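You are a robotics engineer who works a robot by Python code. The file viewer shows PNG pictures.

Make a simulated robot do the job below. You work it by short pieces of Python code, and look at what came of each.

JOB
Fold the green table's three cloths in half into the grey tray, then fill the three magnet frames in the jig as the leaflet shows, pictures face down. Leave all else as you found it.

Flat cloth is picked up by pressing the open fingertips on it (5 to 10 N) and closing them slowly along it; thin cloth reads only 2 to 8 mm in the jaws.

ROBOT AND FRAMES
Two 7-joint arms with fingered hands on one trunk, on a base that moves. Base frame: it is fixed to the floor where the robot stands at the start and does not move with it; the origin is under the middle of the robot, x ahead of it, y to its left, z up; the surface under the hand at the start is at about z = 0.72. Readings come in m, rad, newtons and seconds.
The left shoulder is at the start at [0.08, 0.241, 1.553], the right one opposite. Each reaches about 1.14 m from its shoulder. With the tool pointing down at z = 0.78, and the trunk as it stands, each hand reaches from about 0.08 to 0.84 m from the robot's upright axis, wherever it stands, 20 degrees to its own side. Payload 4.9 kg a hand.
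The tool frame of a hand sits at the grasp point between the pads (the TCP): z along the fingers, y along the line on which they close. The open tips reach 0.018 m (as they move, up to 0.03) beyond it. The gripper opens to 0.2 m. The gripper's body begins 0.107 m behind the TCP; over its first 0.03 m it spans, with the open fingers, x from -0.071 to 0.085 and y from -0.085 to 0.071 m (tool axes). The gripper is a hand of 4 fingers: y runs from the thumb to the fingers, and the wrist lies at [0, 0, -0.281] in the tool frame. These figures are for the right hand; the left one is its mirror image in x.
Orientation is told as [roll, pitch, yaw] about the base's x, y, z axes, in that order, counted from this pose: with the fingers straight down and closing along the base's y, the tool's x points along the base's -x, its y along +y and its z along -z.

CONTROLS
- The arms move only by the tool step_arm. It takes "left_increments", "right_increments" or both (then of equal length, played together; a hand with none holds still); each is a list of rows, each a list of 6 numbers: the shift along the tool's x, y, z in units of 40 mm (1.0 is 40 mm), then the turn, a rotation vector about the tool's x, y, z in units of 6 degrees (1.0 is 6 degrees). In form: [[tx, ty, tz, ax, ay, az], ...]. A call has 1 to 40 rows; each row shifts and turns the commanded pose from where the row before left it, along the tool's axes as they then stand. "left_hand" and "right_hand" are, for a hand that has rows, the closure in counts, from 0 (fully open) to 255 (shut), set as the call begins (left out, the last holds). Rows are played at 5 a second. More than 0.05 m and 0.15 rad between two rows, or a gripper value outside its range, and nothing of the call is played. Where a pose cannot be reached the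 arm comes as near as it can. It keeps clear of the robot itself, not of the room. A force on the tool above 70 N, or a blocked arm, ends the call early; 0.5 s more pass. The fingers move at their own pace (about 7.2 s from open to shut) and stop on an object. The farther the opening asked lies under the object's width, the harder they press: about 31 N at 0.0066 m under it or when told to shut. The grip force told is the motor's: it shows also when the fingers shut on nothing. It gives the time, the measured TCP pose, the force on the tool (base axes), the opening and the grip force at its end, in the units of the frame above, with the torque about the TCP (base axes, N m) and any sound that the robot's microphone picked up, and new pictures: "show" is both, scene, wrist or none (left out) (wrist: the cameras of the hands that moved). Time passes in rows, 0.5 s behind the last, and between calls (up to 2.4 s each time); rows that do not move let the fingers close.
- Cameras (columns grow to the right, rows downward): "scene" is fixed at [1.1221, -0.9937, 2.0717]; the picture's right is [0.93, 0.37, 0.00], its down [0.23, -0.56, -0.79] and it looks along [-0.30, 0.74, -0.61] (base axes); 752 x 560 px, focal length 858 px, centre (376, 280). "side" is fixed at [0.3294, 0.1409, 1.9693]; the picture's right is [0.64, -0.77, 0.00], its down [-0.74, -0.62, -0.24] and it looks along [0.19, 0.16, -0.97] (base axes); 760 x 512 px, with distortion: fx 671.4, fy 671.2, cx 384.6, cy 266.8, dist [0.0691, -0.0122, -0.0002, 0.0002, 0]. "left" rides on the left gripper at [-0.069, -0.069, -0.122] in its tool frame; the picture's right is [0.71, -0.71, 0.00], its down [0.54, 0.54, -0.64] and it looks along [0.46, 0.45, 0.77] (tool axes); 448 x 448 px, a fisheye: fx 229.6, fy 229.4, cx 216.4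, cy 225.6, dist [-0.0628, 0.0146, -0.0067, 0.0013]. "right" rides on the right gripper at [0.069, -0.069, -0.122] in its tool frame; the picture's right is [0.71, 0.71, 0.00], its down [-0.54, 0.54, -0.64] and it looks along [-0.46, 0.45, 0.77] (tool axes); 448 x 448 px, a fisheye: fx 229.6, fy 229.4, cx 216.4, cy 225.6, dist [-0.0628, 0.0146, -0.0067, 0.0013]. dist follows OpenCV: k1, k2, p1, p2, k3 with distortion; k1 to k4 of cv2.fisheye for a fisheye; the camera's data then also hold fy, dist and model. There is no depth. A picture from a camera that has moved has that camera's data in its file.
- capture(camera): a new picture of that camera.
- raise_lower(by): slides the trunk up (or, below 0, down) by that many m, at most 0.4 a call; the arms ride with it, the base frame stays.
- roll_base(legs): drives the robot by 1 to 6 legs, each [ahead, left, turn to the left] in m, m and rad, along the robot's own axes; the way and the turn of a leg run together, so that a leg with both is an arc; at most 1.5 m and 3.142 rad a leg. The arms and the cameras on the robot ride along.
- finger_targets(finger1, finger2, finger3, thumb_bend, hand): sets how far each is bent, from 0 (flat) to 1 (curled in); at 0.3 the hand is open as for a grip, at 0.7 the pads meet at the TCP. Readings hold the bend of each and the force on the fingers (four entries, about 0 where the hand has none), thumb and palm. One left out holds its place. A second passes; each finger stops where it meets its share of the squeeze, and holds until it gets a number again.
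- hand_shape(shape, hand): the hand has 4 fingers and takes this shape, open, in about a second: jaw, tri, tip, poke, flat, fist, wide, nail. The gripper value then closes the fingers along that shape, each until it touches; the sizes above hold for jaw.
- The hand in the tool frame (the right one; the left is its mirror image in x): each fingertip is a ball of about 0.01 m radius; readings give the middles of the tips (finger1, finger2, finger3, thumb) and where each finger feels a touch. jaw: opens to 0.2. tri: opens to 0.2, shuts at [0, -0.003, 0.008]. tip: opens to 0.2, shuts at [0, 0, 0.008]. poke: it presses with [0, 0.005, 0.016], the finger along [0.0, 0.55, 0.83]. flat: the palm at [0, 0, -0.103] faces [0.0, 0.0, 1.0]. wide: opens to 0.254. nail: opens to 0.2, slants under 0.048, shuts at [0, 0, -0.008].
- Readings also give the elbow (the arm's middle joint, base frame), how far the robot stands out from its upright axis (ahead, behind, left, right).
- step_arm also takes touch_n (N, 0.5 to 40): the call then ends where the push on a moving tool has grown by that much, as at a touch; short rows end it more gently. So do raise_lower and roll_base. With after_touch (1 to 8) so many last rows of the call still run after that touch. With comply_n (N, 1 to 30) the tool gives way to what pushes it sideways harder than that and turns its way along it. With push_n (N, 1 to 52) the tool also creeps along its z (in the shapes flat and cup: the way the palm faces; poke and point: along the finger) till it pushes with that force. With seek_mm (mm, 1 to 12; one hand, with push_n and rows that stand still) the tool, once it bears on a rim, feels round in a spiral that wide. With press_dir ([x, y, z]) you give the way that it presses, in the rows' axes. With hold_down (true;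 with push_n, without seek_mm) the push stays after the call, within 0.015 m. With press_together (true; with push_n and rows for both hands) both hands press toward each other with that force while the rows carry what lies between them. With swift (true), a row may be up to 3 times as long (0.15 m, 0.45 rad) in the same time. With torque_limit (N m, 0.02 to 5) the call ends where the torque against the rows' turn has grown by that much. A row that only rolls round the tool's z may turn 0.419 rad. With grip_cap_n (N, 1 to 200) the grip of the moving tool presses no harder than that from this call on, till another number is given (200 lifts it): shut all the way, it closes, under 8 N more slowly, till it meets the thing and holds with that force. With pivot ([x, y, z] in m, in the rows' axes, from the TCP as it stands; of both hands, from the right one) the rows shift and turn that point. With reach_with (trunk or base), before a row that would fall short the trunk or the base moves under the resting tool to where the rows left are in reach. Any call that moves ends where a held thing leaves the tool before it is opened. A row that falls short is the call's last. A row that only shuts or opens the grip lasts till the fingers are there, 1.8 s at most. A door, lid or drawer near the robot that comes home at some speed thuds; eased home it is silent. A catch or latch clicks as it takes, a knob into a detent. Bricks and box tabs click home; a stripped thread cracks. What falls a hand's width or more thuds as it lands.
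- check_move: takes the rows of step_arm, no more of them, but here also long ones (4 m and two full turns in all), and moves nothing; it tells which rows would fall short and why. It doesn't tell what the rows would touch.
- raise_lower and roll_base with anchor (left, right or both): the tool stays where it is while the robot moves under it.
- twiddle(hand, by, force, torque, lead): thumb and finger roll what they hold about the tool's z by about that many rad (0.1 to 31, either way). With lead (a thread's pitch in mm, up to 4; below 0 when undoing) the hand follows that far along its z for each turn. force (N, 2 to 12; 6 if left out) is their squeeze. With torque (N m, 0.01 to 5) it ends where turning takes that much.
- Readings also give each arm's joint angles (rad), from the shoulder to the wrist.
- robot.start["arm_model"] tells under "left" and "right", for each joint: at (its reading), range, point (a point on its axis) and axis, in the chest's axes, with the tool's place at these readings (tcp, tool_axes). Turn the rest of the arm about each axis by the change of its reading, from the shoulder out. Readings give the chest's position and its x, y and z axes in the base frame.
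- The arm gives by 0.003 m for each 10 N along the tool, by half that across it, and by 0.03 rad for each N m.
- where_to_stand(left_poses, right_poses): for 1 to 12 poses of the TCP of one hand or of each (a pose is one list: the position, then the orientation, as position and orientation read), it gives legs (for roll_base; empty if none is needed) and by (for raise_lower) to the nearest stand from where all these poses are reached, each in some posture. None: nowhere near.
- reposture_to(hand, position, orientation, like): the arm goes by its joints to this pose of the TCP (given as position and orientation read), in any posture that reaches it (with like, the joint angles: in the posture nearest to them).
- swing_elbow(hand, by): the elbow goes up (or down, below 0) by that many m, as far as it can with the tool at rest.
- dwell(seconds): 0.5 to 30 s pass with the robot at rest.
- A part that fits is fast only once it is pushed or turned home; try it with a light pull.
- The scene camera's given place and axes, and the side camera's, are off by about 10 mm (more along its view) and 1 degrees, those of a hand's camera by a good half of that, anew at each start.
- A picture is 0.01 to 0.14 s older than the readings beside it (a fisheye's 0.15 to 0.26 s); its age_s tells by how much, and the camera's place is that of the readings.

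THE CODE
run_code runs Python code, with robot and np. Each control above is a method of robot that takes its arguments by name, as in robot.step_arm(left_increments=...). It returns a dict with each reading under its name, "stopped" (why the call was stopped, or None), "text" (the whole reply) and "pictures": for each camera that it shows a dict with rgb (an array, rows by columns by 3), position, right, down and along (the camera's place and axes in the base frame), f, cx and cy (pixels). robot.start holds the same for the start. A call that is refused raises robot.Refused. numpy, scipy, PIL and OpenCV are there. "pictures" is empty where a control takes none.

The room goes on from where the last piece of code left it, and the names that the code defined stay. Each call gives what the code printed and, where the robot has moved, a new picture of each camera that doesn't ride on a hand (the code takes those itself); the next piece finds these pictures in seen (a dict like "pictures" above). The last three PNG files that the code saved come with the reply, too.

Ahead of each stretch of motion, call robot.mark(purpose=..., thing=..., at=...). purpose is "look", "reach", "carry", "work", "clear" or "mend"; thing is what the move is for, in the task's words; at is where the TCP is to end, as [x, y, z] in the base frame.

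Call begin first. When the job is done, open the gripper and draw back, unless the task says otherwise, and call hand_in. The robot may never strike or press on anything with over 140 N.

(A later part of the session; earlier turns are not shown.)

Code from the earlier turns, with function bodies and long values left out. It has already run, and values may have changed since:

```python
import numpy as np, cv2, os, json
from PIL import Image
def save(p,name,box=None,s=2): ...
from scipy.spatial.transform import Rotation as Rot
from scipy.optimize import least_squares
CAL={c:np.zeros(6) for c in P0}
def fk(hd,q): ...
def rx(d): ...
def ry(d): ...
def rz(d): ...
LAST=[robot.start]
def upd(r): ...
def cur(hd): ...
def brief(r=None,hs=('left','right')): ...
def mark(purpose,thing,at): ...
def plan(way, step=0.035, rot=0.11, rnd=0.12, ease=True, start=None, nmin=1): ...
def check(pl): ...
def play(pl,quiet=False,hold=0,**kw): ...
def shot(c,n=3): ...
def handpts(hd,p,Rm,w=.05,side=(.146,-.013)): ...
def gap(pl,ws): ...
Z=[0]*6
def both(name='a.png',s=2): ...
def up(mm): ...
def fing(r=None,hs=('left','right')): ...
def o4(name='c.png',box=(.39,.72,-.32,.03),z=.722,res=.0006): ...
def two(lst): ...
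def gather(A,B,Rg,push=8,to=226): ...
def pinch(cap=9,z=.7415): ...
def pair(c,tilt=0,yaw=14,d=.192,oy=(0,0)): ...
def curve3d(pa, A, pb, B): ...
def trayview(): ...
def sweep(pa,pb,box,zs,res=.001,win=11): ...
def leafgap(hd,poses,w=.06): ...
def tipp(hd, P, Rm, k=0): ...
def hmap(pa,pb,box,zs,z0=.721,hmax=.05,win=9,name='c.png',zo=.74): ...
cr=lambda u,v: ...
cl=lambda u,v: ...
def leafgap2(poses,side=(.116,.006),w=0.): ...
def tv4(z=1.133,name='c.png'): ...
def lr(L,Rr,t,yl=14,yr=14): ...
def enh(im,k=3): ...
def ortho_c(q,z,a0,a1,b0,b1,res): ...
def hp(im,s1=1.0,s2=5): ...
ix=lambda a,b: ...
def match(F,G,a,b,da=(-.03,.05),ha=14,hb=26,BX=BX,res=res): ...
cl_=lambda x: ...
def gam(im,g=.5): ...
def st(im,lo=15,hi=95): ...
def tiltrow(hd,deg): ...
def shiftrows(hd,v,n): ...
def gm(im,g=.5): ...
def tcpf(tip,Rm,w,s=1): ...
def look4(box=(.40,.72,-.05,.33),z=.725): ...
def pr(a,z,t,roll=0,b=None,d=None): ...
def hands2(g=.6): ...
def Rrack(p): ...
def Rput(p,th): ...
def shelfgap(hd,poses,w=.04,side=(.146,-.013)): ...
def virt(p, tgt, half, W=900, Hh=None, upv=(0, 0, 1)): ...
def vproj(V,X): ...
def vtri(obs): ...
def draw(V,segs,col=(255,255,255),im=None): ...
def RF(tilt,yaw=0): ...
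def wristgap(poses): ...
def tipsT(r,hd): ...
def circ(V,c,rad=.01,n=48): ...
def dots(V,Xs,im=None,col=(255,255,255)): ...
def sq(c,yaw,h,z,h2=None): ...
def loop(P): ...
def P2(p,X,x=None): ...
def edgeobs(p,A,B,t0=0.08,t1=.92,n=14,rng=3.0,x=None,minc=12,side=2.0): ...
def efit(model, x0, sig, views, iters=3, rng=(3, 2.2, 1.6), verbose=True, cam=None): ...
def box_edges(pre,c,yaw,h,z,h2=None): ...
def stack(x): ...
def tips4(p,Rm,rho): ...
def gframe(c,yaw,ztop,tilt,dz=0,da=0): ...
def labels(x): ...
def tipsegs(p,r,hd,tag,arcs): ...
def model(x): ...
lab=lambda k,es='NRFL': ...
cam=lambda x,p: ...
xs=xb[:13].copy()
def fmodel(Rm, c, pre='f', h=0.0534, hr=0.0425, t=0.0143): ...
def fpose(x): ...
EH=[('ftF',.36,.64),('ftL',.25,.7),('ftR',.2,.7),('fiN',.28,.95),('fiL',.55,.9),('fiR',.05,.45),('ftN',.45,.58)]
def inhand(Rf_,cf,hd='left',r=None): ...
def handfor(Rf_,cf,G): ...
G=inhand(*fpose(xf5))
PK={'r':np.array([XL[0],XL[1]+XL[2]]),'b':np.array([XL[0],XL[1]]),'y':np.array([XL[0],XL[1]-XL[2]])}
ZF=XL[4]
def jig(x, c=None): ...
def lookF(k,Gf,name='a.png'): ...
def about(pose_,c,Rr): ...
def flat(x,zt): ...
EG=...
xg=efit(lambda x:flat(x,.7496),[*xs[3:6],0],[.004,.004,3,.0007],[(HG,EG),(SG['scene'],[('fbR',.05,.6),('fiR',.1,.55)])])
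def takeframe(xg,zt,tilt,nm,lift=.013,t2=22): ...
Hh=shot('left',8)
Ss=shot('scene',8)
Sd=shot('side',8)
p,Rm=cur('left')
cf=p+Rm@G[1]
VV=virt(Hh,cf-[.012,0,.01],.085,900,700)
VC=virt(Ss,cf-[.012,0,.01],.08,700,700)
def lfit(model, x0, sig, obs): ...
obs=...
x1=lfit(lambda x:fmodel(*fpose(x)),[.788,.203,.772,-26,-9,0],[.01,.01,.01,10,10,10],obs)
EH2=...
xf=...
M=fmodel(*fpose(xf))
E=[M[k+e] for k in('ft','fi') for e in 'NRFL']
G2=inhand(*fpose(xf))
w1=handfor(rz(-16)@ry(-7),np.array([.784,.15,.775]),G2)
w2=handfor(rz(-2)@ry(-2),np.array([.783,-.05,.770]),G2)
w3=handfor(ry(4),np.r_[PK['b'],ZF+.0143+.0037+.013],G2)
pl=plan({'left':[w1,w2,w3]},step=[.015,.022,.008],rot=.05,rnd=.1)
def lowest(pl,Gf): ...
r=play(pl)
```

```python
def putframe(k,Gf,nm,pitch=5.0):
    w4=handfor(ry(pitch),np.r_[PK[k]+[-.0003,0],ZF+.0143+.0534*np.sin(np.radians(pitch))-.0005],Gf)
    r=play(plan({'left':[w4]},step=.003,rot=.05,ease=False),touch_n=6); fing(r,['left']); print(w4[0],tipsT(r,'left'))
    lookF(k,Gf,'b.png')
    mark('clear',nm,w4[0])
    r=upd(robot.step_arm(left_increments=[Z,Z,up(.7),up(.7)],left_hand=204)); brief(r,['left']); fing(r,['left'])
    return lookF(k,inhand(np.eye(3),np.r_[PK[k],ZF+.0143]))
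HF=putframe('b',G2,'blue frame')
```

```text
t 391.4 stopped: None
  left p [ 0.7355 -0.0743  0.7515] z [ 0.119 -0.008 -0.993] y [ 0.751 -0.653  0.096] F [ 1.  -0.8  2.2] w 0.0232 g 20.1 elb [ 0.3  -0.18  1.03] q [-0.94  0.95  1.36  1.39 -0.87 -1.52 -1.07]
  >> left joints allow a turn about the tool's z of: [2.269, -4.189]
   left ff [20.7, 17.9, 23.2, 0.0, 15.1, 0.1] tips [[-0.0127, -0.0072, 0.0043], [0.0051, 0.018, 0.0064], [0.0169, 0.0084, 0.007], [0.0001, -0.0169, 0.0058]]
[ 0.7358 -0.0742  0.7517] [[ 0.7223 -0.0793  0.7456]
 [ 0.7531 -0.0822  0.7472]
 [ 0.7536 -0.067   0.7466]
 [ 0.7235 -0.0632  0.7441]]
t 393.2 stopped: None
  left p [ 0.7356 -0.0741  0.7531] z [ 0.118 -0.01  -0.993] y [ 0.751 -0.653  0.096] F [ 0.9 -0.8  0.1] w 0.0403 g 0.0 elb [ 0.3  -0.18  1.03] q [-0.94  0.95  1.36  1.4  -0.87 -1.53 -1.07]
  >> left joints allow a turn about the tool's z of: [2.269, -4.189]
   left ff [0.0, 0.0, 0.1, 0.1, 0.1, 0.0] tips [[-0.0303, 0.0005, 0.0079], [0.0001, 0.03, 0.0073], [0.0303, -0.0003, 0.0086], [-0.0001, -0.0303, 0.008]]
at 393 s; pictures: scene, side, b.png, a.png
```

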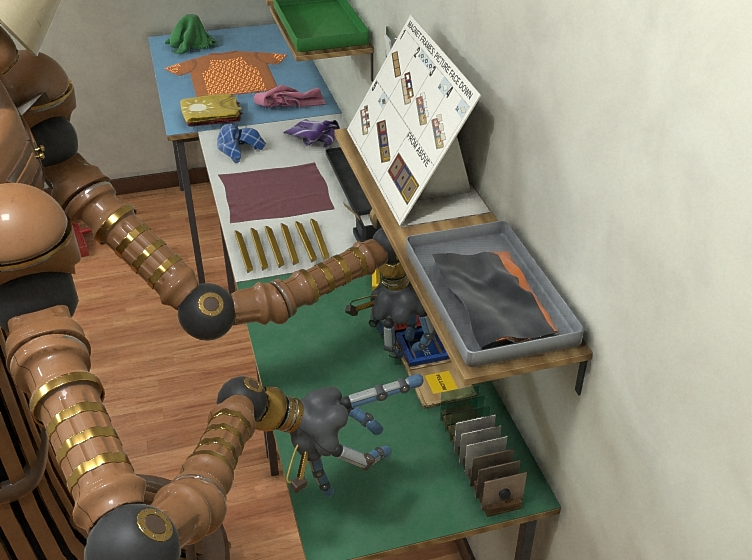

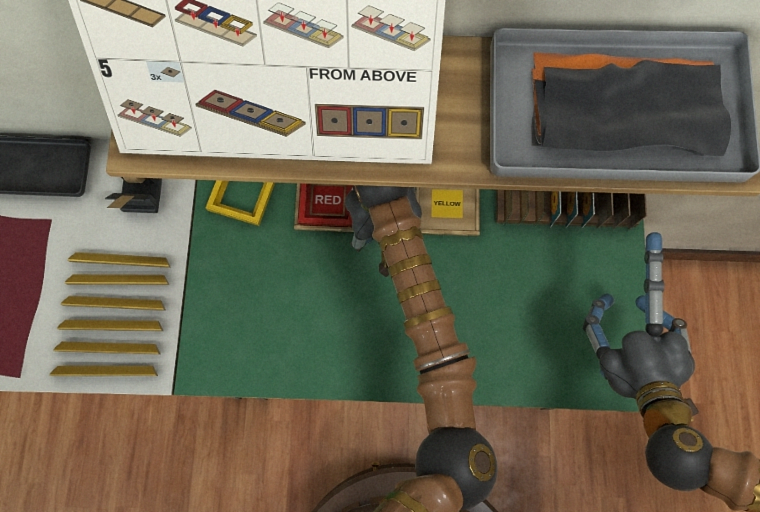

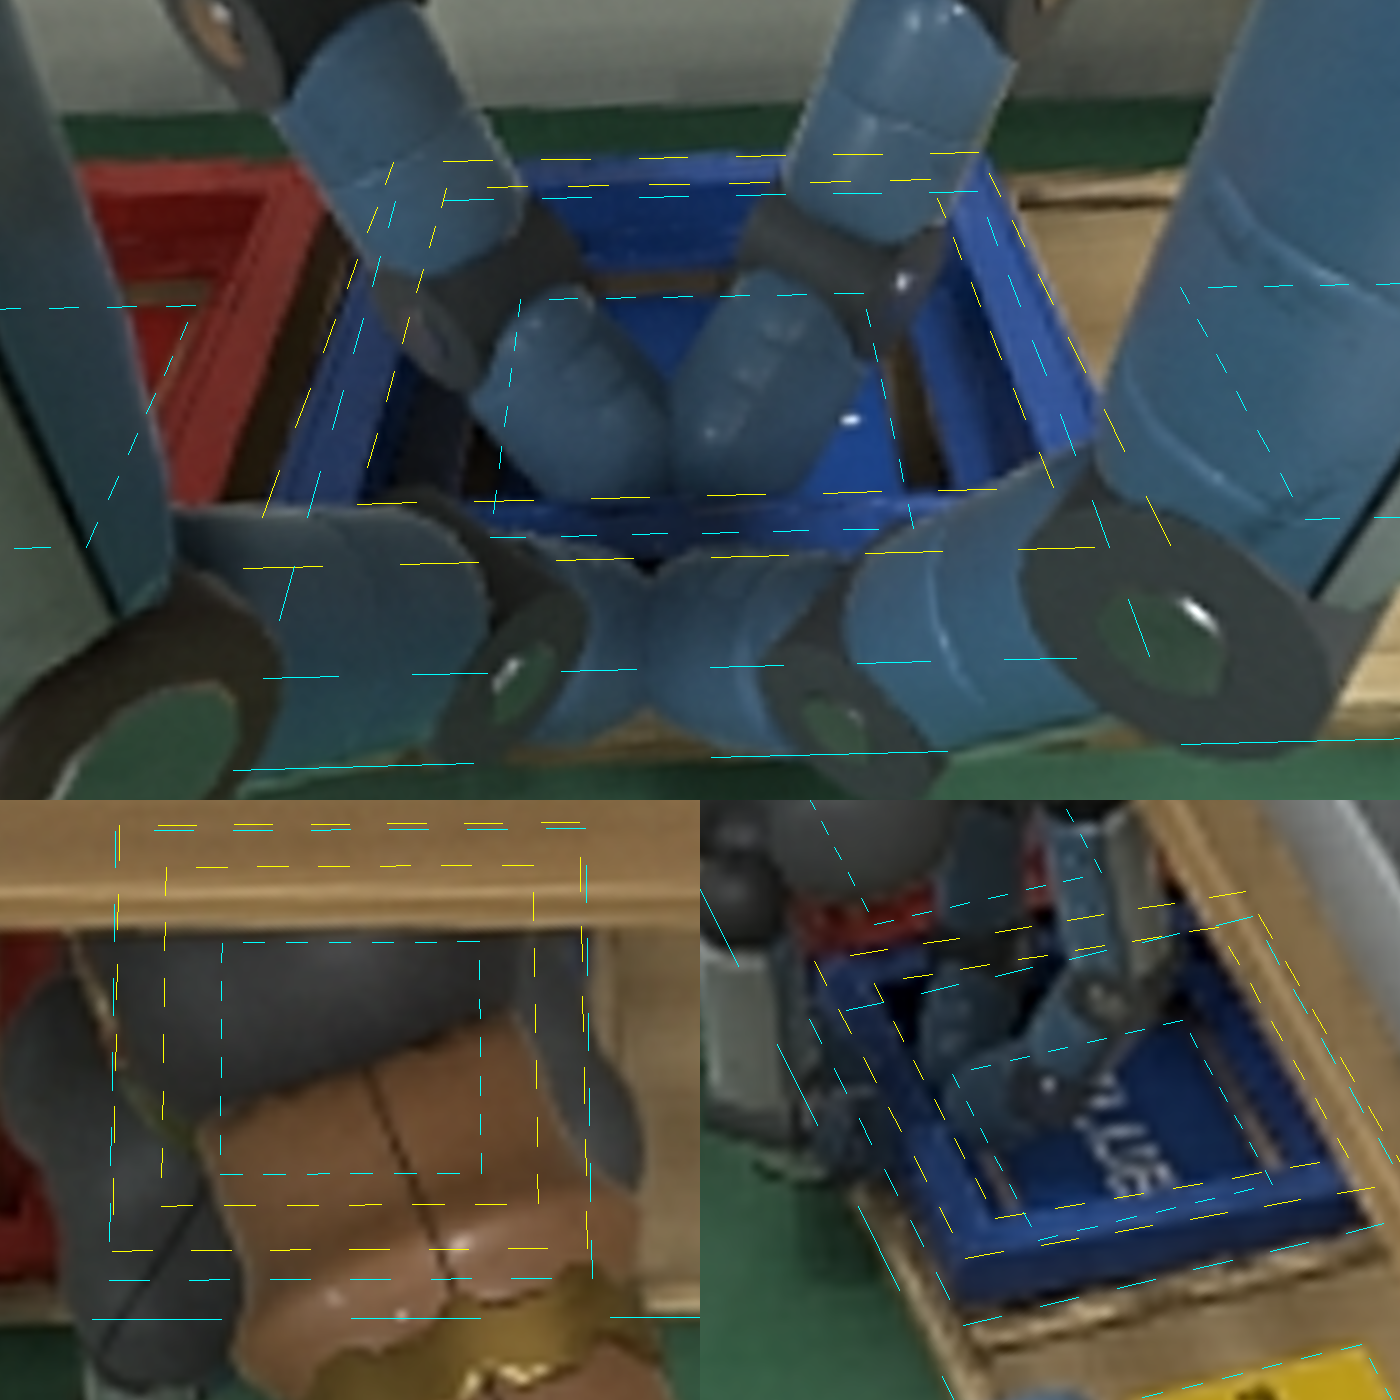

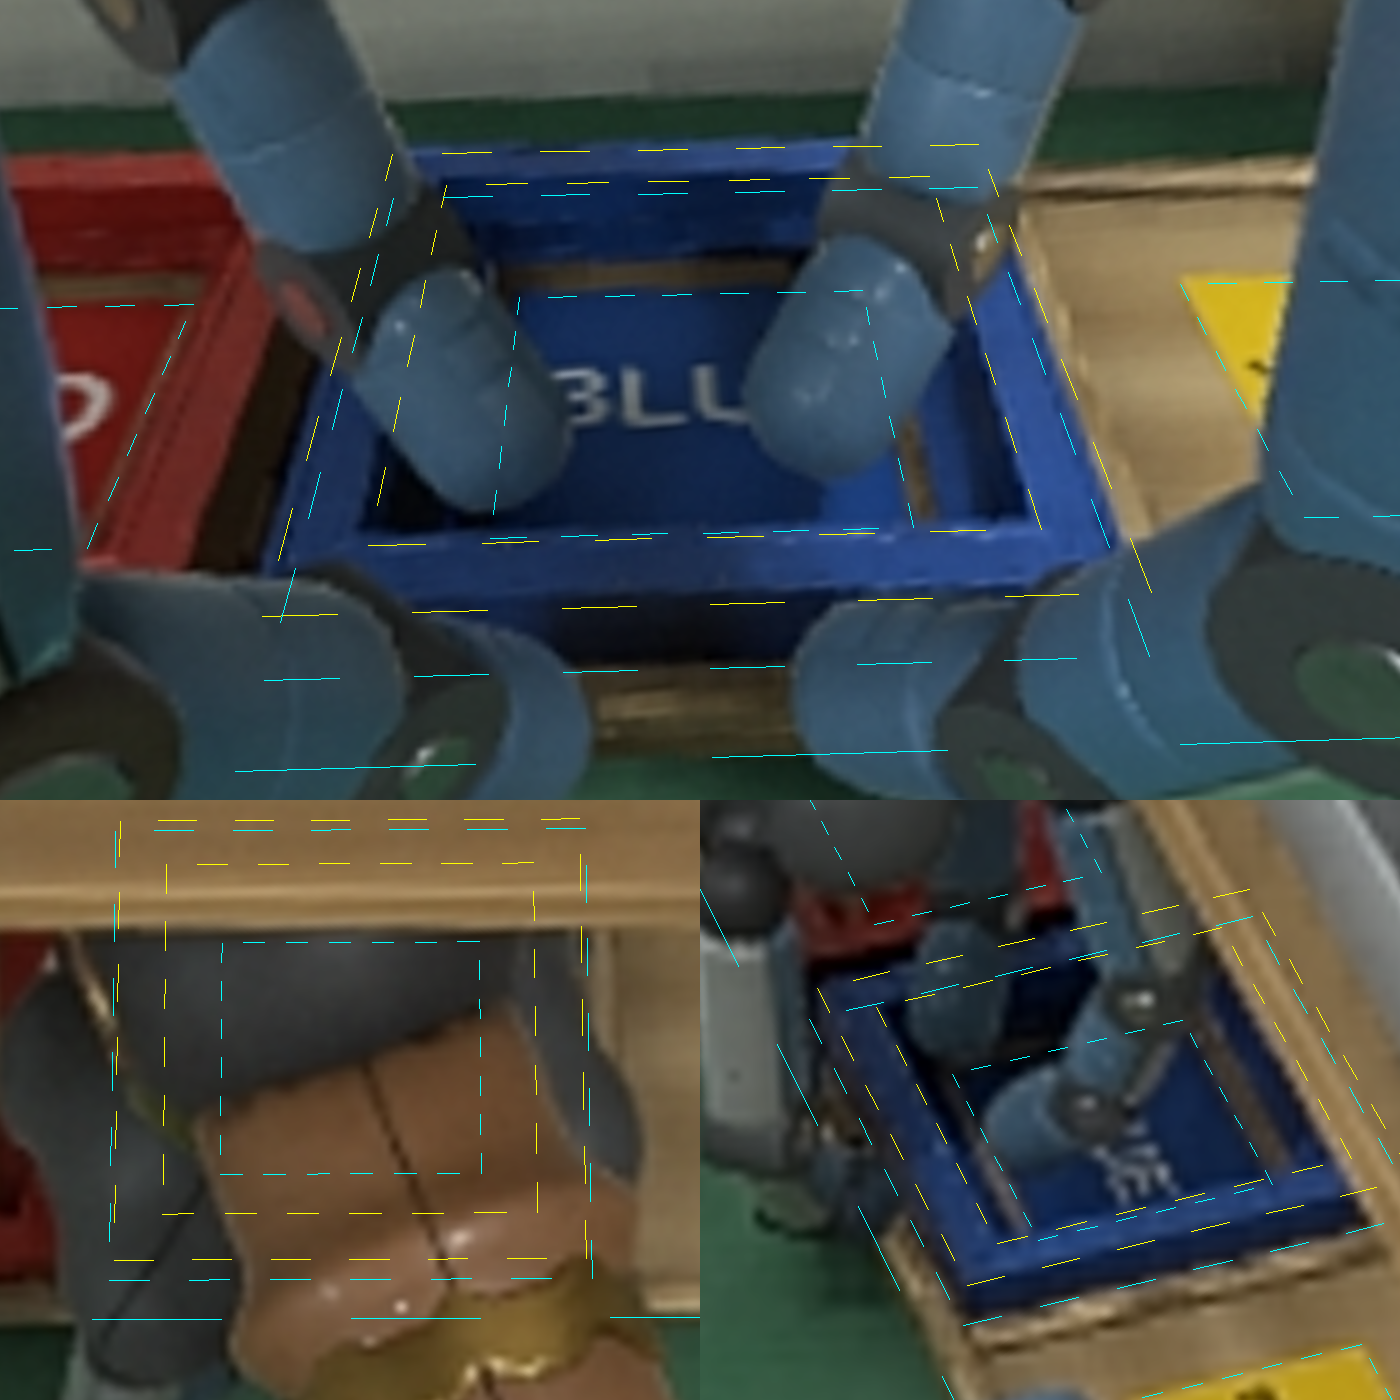

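```python
p_,R_=cur('left')
g0=gframe(xs[6:8],xs[8],.7355,9,.019,-.001)
mark('reach','yellow frame',g0[0]-[0,0,.019])
pl=plan({'left':[(p_+[-.001,.003,.018],RF(11,0)),((.738,.10,.774),RF(13,-7)),((.744,.20,.770),RF(11,-14)),g0]},step=[.008,.025,.02,.008],rot=.06,rnd=.08)
print(wristgap(pl['left'][1]).min(),np.array([(q[0][1],tips4(*q,.03)[:,2].min()) for q in pl['left'][1]]).T.round(3))
r=play(pl)
HG=shot('left',6); SG={c:shot(c,6) for c in('side','scene')}
xg=efit(lambda x:flat(x,.7355),[*xs[6:9],0],[.004,.004,3,.0007],[(HG,EG),(SG['scene'],[('fbR',.05,.6),('fiR',.1,.55)])]); print(xg.round(4))
V=virt(HG,(.78,.21,.735),.085,1000,800); M=flat(xg,.7355)
save(draw(V,[M[k+e] for k in('ft','fi') for e in 'NRFL']+[M['fbN']]),'a.png',s=1)
def seated(k,S):
    return efit(lambda x:fmodel(rz(x[2])@ry(x[4])@rx(x[5]),np.array([x[0],x[1],ZF+.0143+x[3]])),[*PK[k],0,0,0,0],[.003,.003,2,.003,2,2],[(S['side'],[('ftL',.3,.95),('fiL',.2,.9),('fiR',.1,.8),('fiN',.1,.9),('ftR',.05,.7)]),(S['scene'],[('ftL',.3,.95),('fiL',.2,.9),('fiR',.1,.8),('fiN',.1,.9),('ftR',.05,.7)])],verbose=False).round(4)
print(seated('r',SG),seated('b',SG))
E=[fmodel(np.eye(3),np.r_[PK[q],ZF+.0143])[k+e] for q in 'rb' for k in('ft','fi') for e in 'NRFL']
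ims=[draw(v,E,col=(255,255,0)) for v in (virt(SG['side'],(.77,-.02,.735),.14,1200,500,upv=(1,0,0)),virt(SG['scene'],(.77,-.02,.735),.14,1200,800))]
Image.fromarray(np.vstack(ims)).save('b.png')
```

```text
0.011 [[-0.074 -0.072 -0.067 -0.049 -0.024  0.     0.025  0.049  0.074  0.097  0.118  0.138  0.157  0.177  0.195  0.206  0.213  0.218  0.221]
 [ 0.745  0.751  0.757  0.759  0.76   0.76   0.76   0.761  0.761  0.761  0.761  0.76   0.76   0.759  0.758  0.755  0.752  0.749  0.747]]
t 397.3 stopped: None
  left p [0.7457 0.2207 0.7589] z [ 0.149 -0.045 -0.988] y [ 0.478 -0.871  0.112] F [ 1.2 -1.8  0.6] w 0.0403 g 0.1 elb [ 0.38 -0.03  1.01] q [-0.47  0.88  1.26  1.41 -0.7  -1.63 -1.83]
  >> left joints allow a turn about the tool's z of: [1.571, -5.061]
  left {'ftF': (8, -0.09, 0.15), 'ftL': (5, -0.15, 0.18), 'ftR': (6, 0.09, 0.12), 'fiN': (10, 0.2, 0.57), 'fiL': (2, -0.35, 0.04), 'fiR': (4, -0.22, 0.04), 'fbN': (4, -0.17, 0.15), 'ftN': (4, -0.32, 0.44)}
  scene {'fbR': (8, -0.48, 0.03), 'fiR': (7, -0.39, 0.19)}
[  0.7931   0.2087 -16.3398  -0.0007]
[ 0.7893  0.0381 -0.0044  0.0004  0.2868  0.3696] [ 0.7894 -0.0783  0.074   0.001   0.384   0.185 ]
at 397 s; pictures: scene, side, a.png, b.png
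```

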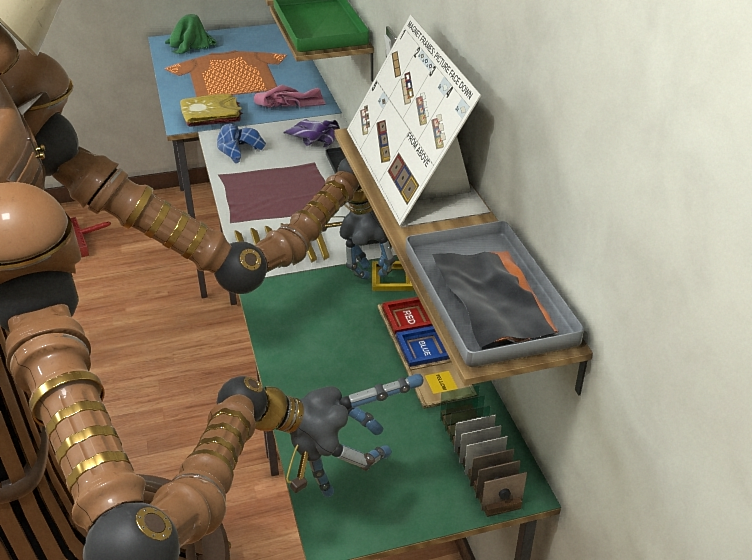

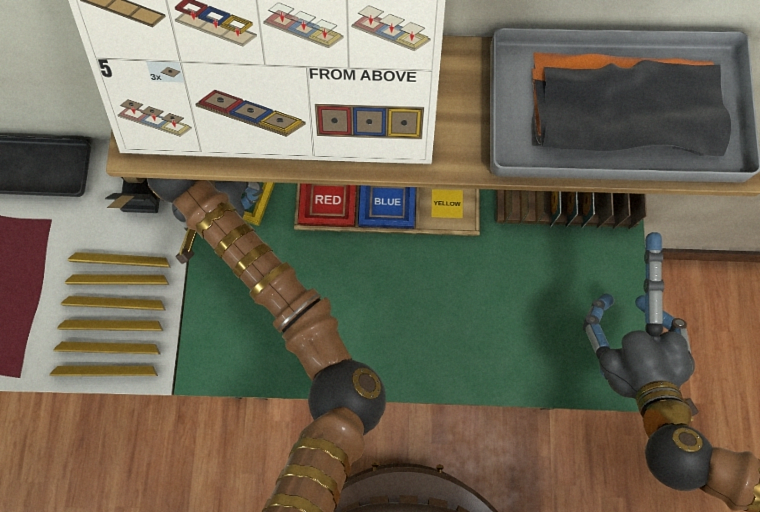

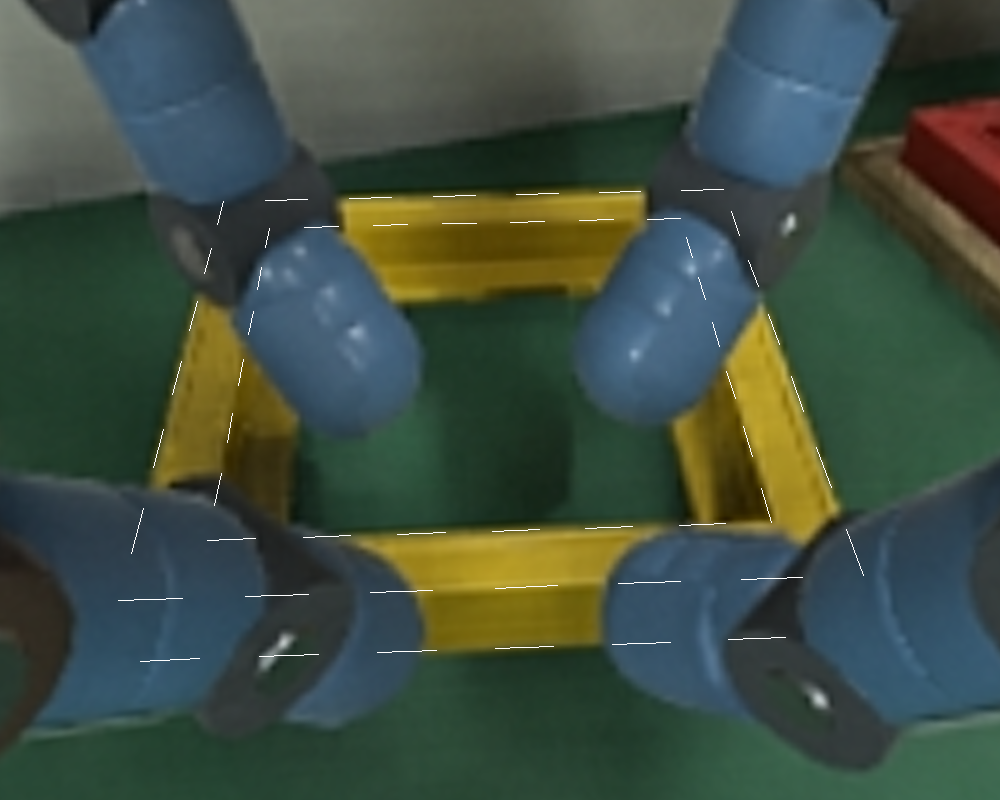

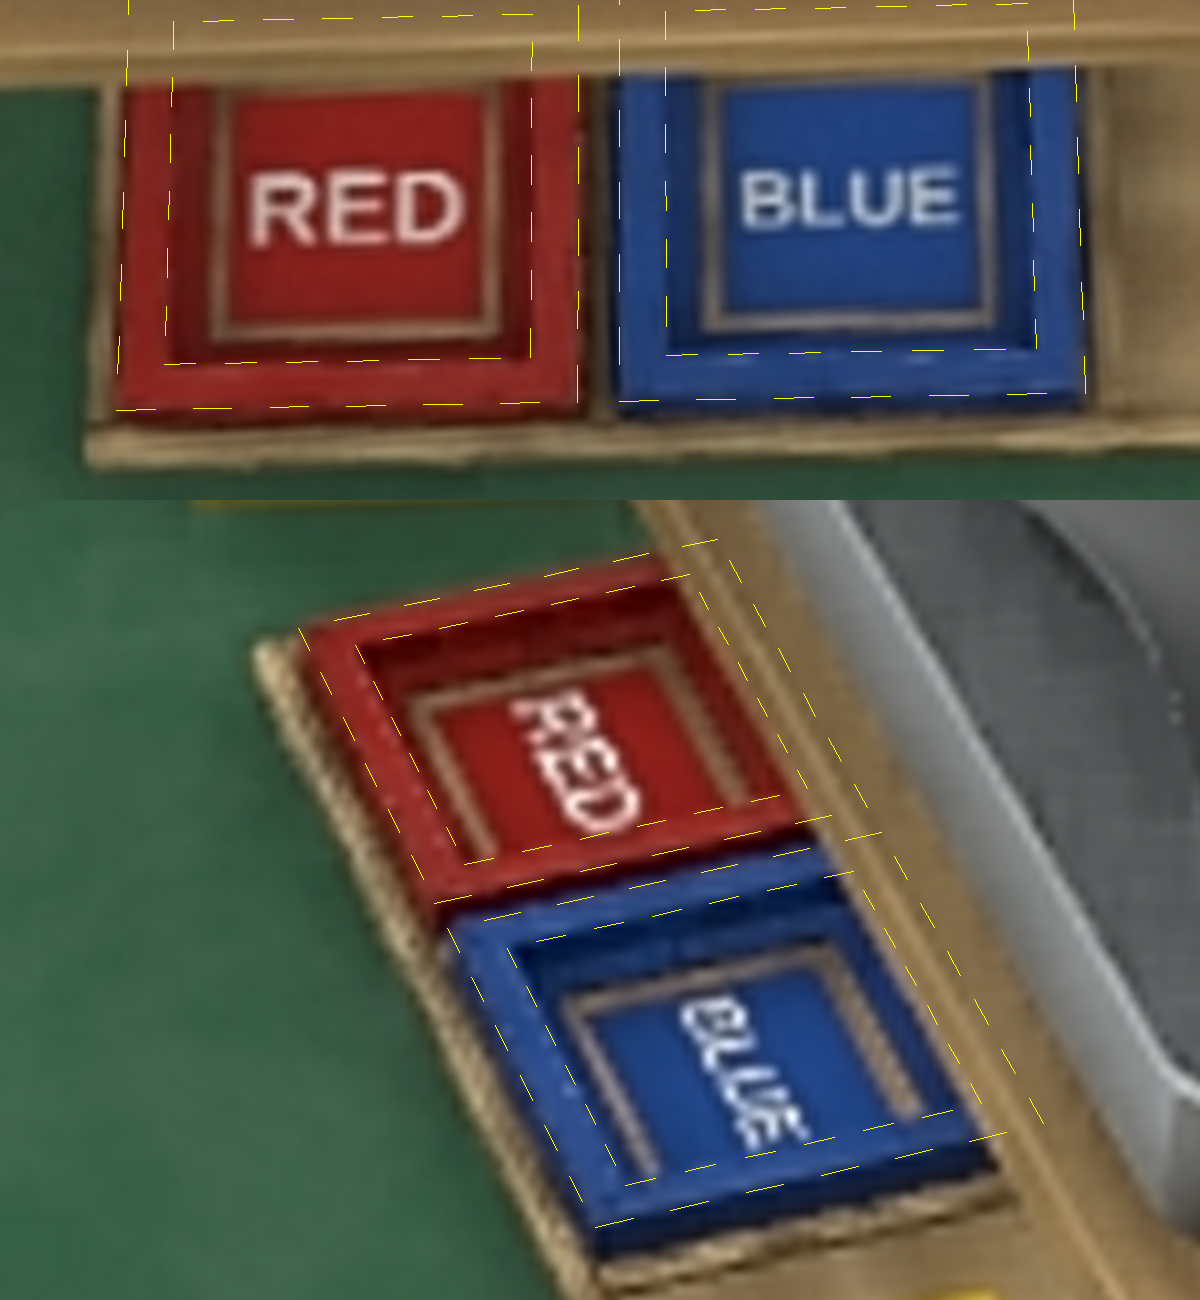

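```python
G1=G; G=G2; EH=EH2
xf=takeframe(xg,.7355,4.5,'yellow frame',lift=.017,t2=17)
```

```text
t 398.4 stopped: None
  left p [0.7462 0.2227 0.7415] z [ 0.076 -0.018 -0.997] y [ 0.476 -0.878  0.052] F [ 0.3 -1.4  3.4] w 0.0403 g 0.1 elb [ 0.39 -0.02  1.02] q [-0.43  0.89  1.24  1.31 -0.76 -1.61 -1.79]
  >> left joints allow a turn about the tool's z of: [1.396, -4.887]
   left ff [13.3, 18.7, 20.4, 0.1, 17.9, 0.0] tips [[-0.0113, -0.0059, 0.0033], [0.0065, 0.0187, 0.0057], [0.0189, 0.0077, 0.0068], [-0.0006, -0.0167, 0.0063]]
20.2 [[-0.0077, -0.0014, 0.0083], [0.0058, 0.015, 0.0141], [0.0143, 0.006, 0.0142], [0.0042, -0.0118, 0.0054]]
t 403.2 stopped: None
  left p [0.7425 0.2233 0.7568] z [ 0.27  -0.084 -0.959] y [ 0.454 -0.868  0.203] F [ 1.5 -0.8 -0.1] w 0.0239 g 20.3 elb [ 0.37 -0.04  1.  ] q [-0.52  0.86  1.34  1.52 -0.57 -1.59 -1.91]
  >> left joints allow a turn about the tool's z of: [1.571, -5.411]
   left ff [21.6, 17.1, 19.4, 0.2, 18.6, 0.0] tips [[-0.0117, -0.0067, 0.0021], [0.006, 0.0182, 0.0053], [0.0161, 0.0081, 0.0055], [0.0003, -0.0153, 0.005]]
[[-0.0076, -0.0042, 0.0107], [0.0046, 0.0155, 0.0144], [0.0144, 0.0063, 0.0153], [0.0006, -0.0103, 0.0064]]
  left {'ftF': (1, -0.21, 0.0), 'ftL': (5, 0.59, 0.49), 'ftR': (8, 0.03, 0.09), 'fiN': (10, -0.23, 0.26), 'fiL': (4, -0.63, 0.38), 'fiR': (7, -0.04, 0.04), 'ftN': (3, 0.66, 0.17), 'fiF': (4, -0.2, 0.41)}
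  scene {'fbR': (8, -0.4, 0.31), 'ftN': (4, -0.09, 0.16), 'fiR': (7, 0.18, 0.28)}
[  0.787    0.2027   0.7582 -20.1658  -4.6201   1.2916] [  0.7898   0.2014   0.7537 -18.0456   0.384   -0.1114]
at 403 s; pictures: scene, side, a.png
```

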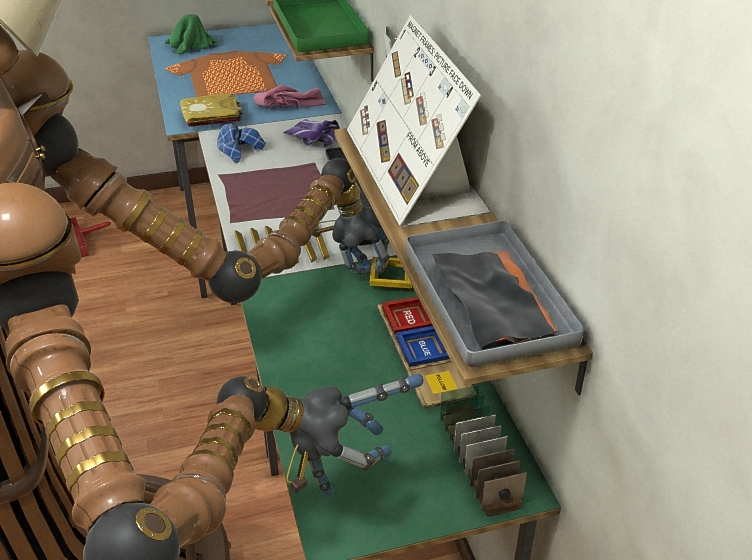

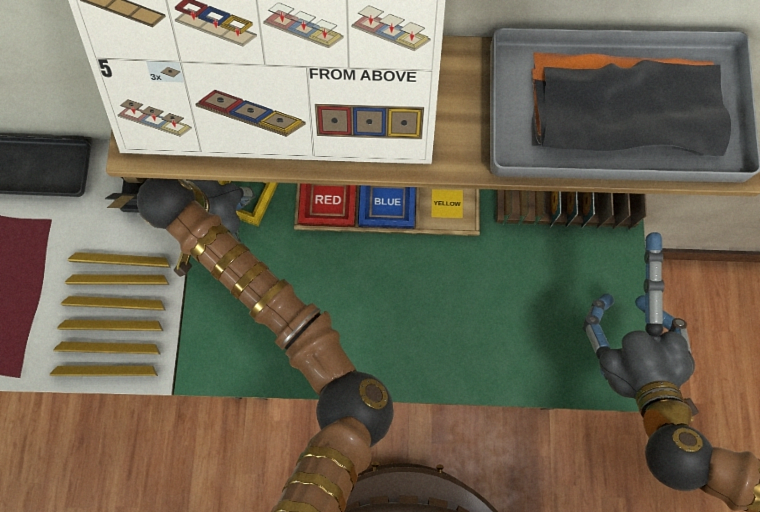

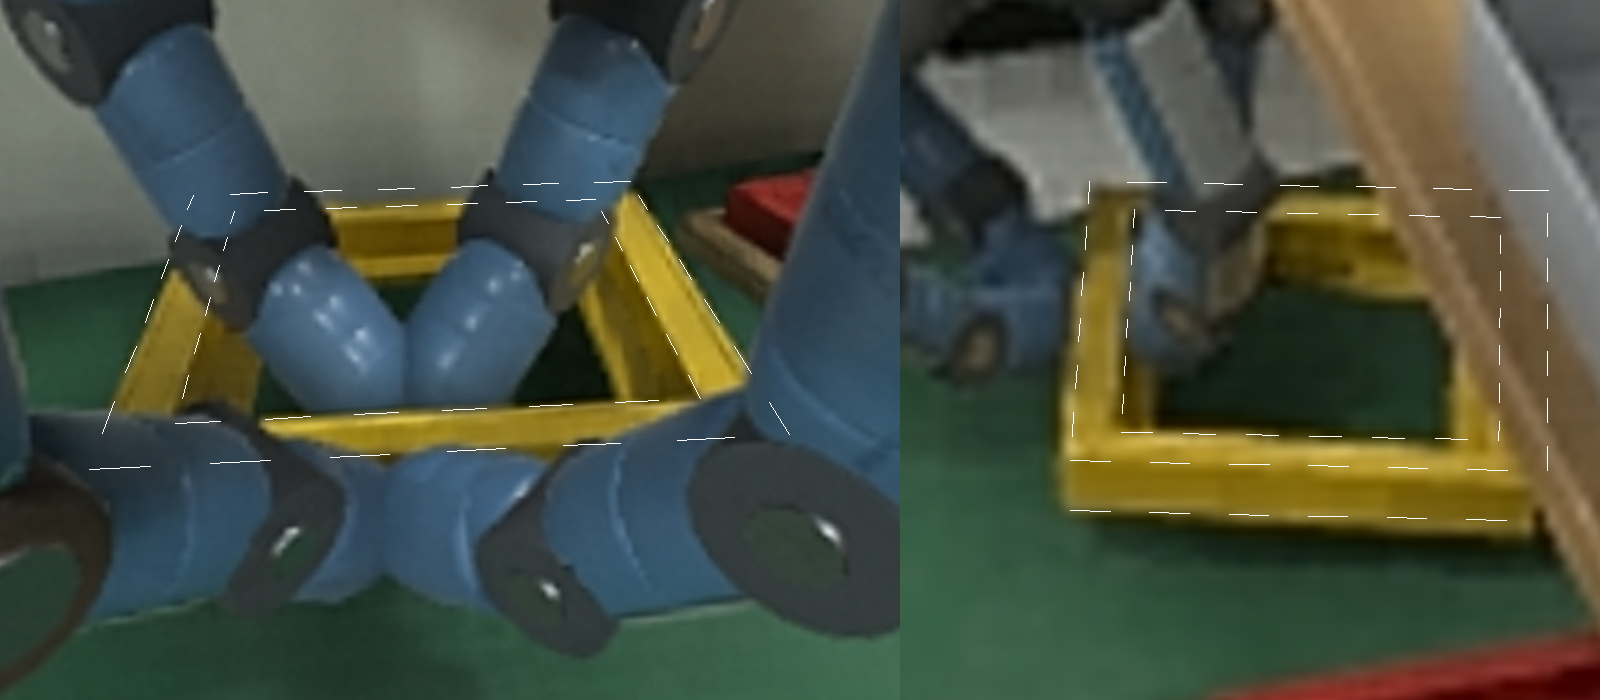

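```python
Hh=shot('left',8); Ss=shot('scene',8); Sd=shot('side',8)
x1=xf+[-.001,0,-.0012,0,2.2,0]
xf=efit(lambda x:fmodel(*fpose(x)),x1,[.003,.003,.003,3,3,3],[(Hh,[('ftF',.36,.58),('fiF',.36,.58)]+EH2[1:-1]),(Ss,[('fbR',.05,.85),('fiR',.1,.8),('ftL',.3,.5)]),(Sd,[('ftR',.1,.6),('fiR',.1,.6)])],iters=3,rng=(2.2,2,1.6)); print(xf.round(4))
M=fmodel(*fpose(xf)); E=[M[k+e] for k in('ft','fi') for e in 'NRFL']
Image.fromarray(np.hstack([draw(virt(Hh,xf[:3]-[.012,0,.01],.085,900,700),E),draw(virt(Ss,xf[:3]-[.012,0,.01],.08,700,700),E+[M['fbR']])])).save('b.png')
G3=inhand(*fpose(xf)); print('tips in frame',((tipsT(LAST[0],'left')-xf[:3])@fpose(xf)[0]).round(4))
w1=handfor(rz(-14)@ry(0),np.array([.786,.175,.769]),G3)
w2=handfor(rz(-1)@ry(0),np.array([.783,-.17,.769]),G3)
w3=handfor(ry(4),np.r_[PK['y'],ZF+.0143+.0037+.013],G3)
pl=plan({'left':[w1,w2,w3]},step=[.01,.028,.008],rot=.05,rnd=.1); print(wristgap(pl['left'][1]),w3[0]); print(lowest(pl,G3)); check(pl)
```

```text
left {'ftF': (3, 0.39, 0.36), 'fiF': (3, -0.1, 0.24), 'ftL': (5, -0.11, 0.08), 'ftR': (8, -0.11, 0.13), 'fiN': (10, -0.24, 0.48), 'fiL': (4, -0.6, 0.11), 'fiR': (7, 0.07, 0.07), 'ftN': (4, 0.38, 0.56)}
  scene {'fbR': (12, -0.23, 0.12), 'fiR': (11, 0.2, 0.14), 'ftL': (3, 0.49, 0.06)}
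  side {'ftR': (5, -0.28, 0.12), 'fiR': (8, -0.45, 0.11)}
[  0.7884   0.2013   0.7528 -19.254    2.8557  -0.0722]
tips in frame [[-0.0621  0.0015 -0.0048]
 [-0.0324 -0.002   0.0022]
 [-0.033   0.0123  0.0019]
 [-0.0596  0.0162 -0.0068]]
[0.032 0.03  0.029 0.028 0.028 0.029 0.029 0.029 0.029 0.03  0.03  0.03  0.03  0.031 0.031 0.031 0.03  0.029 0.028 0.027 0.027] [ 0.7341 -0.189   0.7627]
[[ 0.266  0.259  0.25   0.237  0.215  0.188  0.16   0.132  0.104  0.077  0.049  0.021 -0.007 -0.035 -0.063 -0.09  -0.112 -0.124 -0.132 -0.138 -0.141]
 [ 0.738  0.743  0.748  0.753  0.755  0.755  0.755  0.755  0.755  0.755  0.755  0.755  0.755  0.755  0.755  0.755  0.753  0.75   0.745  0.741  0.74 ]]
CHECK 21 every row is in reach
left fingertips at the last pose, as now bent (base frame): [[0.688, 0.289, 0.758], [0.715, 0.305, 0.763], [0.705, 0.316, 0.763], [0.682, 0.302, 0.756]]
at 403 s; pictures: scene, side, b.png
```

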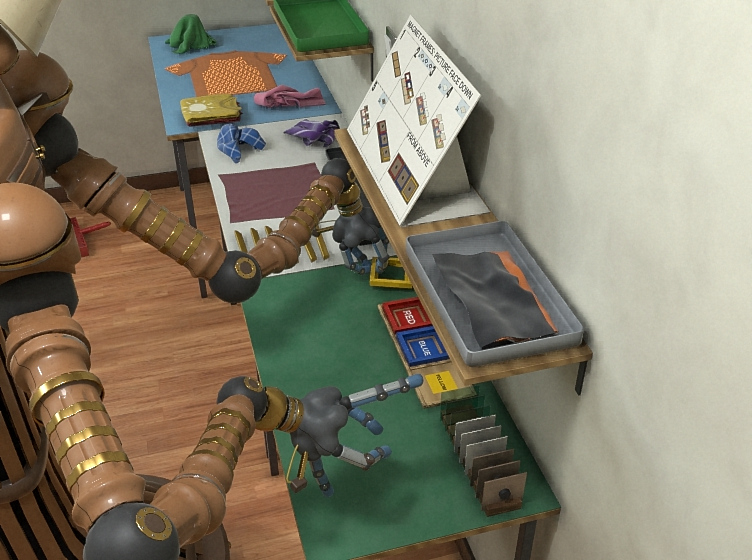

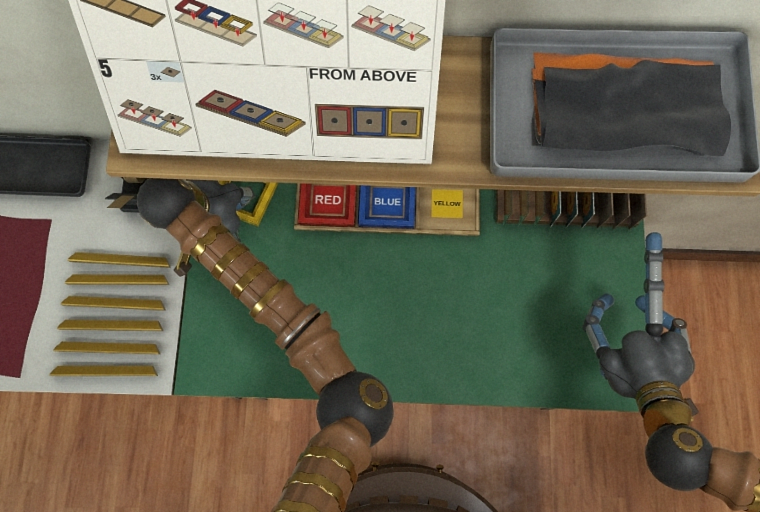

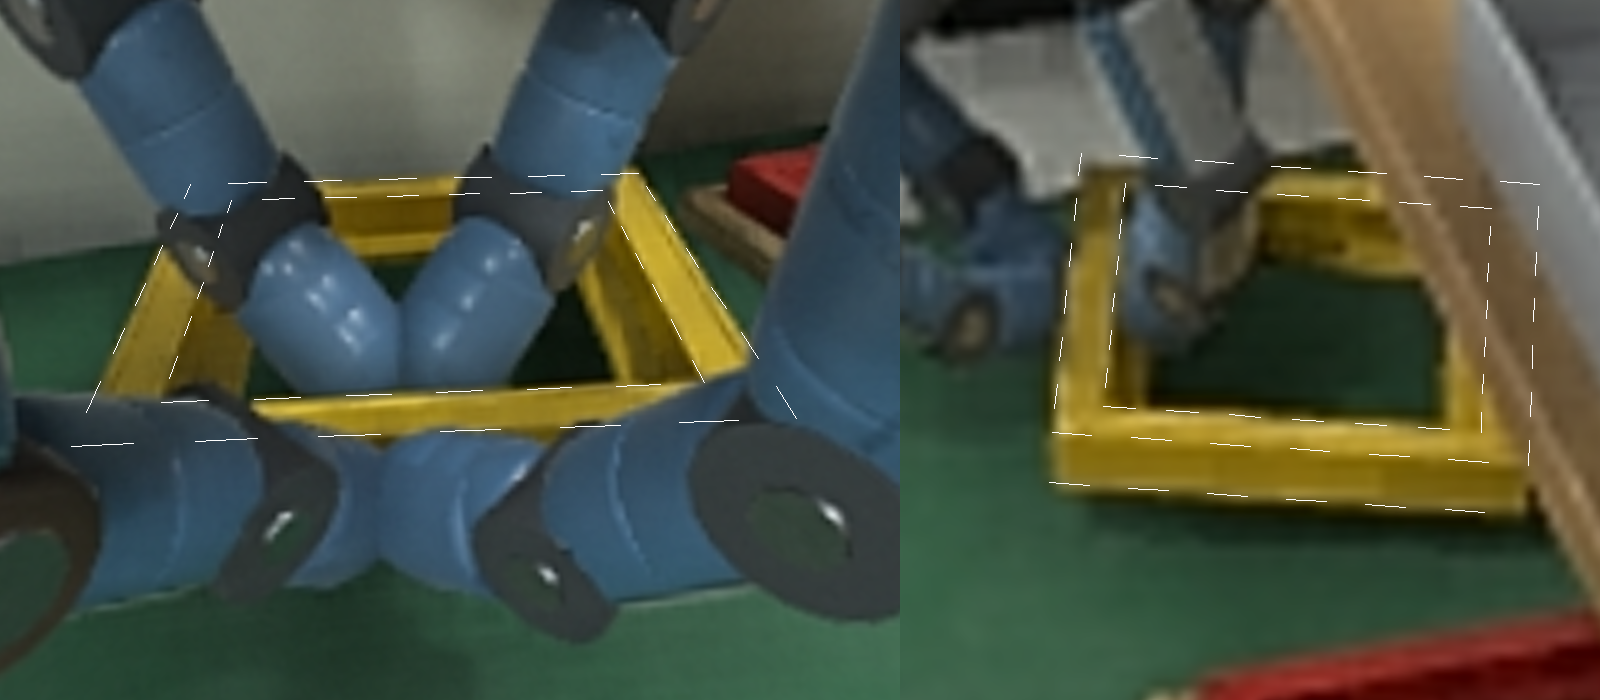

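```python
mark('carry','yellow frame',w3[0]-[0,0,.013])
r=play(pl); fing(r,['left'])
HF=lookF('y',G3)
```

```text
t 407.7 stopped: None
  left p [ 0.7331 -0.1889  0.7639] z [ 0.271  0.007 -0.962] y [ 0.714 -0.673  0.196] F [1.4 0.8 0.5] w 0.0232 g 20.1 elb [ 0.24 -0.23  1.04] q [-1.15  0.98  1.41  1.41 -0.92 -1.34 -0.94]
  >> left joints allow a turn about the tool's z of: [2.443, -4.014]
   left ff [0.0, 15.8, 16.0, 0.0, 0.0, 0.1] tips [[-0.0116, -0.0045, 0.0017], [0.0033, 0.0144, 0.0038], [0.0128, 0.0038, 0.0041], [0.0001, -0.0127, 0.004]]
at 408 s; pictures: scene, side, a.png
```

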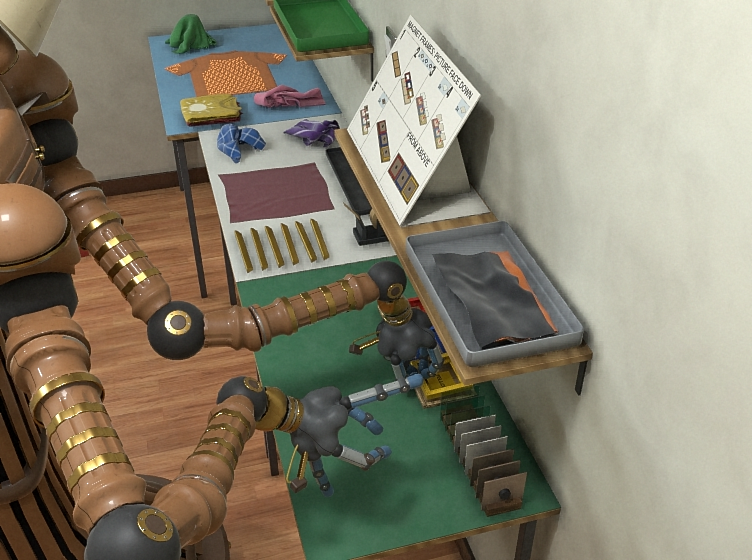

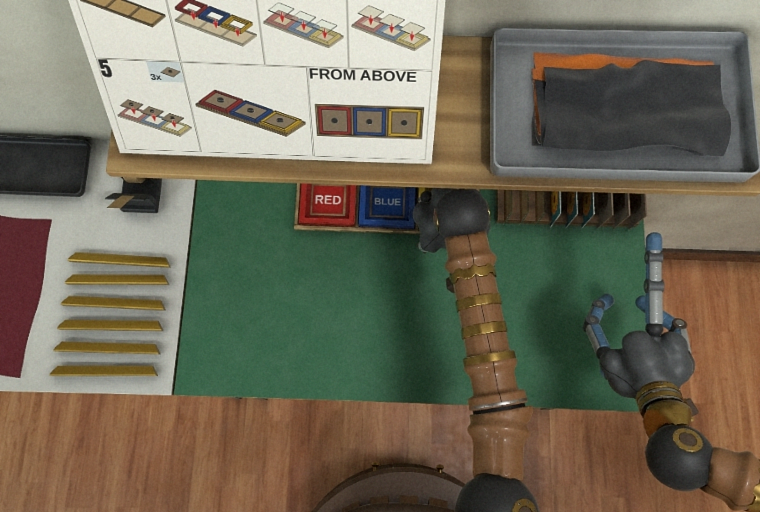

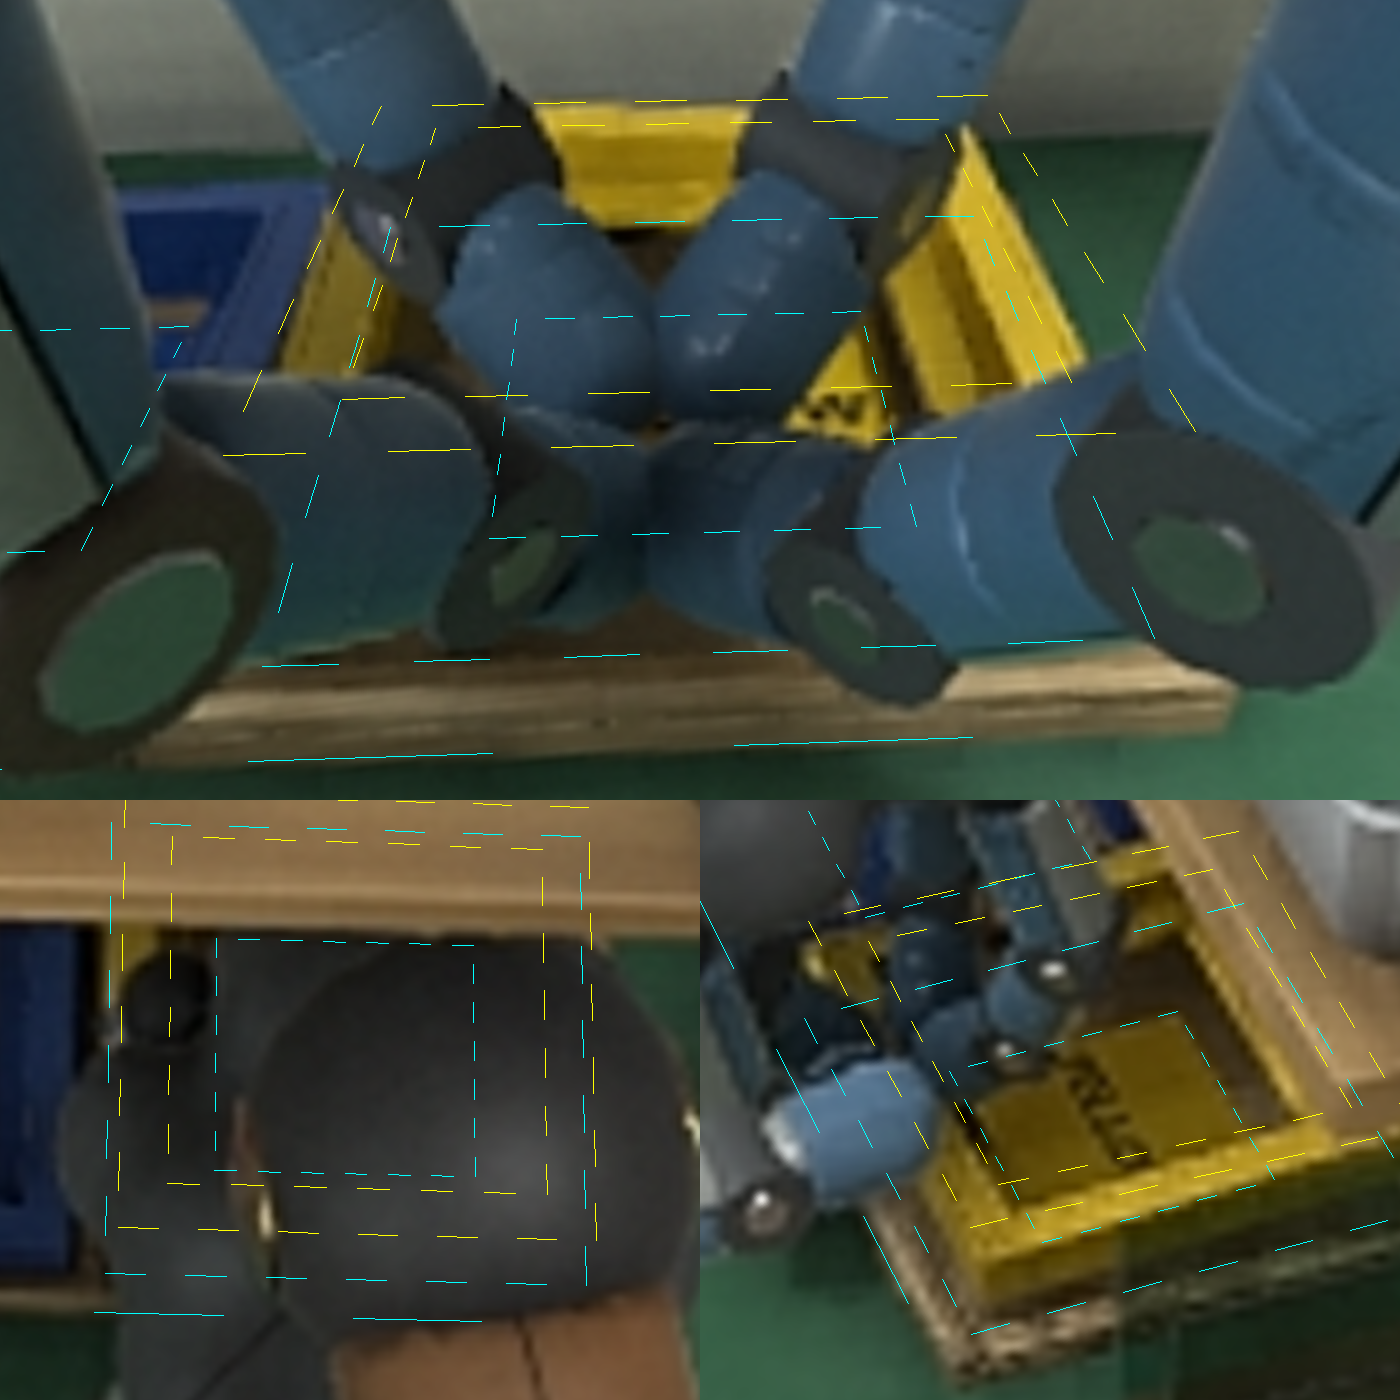

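```python
print(LAST[0]['left_touch'],tipsT(LAST[0],'left'))
H={c:shot(c,10) for c in CAL}
save(gm(H['left']['rgb'],.7),'a.png',box=(90,110,360,330),s=5)
VC=virt(H['scene'],(.775,-.195,.74),.085,900,800); VR_=virt(H['right'],(.775,-.195,.74),.085,900,800)
Image.fromarray(np.hstack([gm(VC['rgb'],.7),gm(VR_['rgb'],.7)])).save('b.png')
```

```text
[None, [0.0024, 0.0101, 0.0114], [0.0091, 0.0021, 0.0103], None] [[ 0.7229 -0.1945  0.7592]
 [ 0.7466 -0.1962  0.7637]
 [ 0.7452 -0.182   0.7631]
 [ 0.7252 -0.1803  0.7576]]
at 408 s; pictures: a.png, b.png
```

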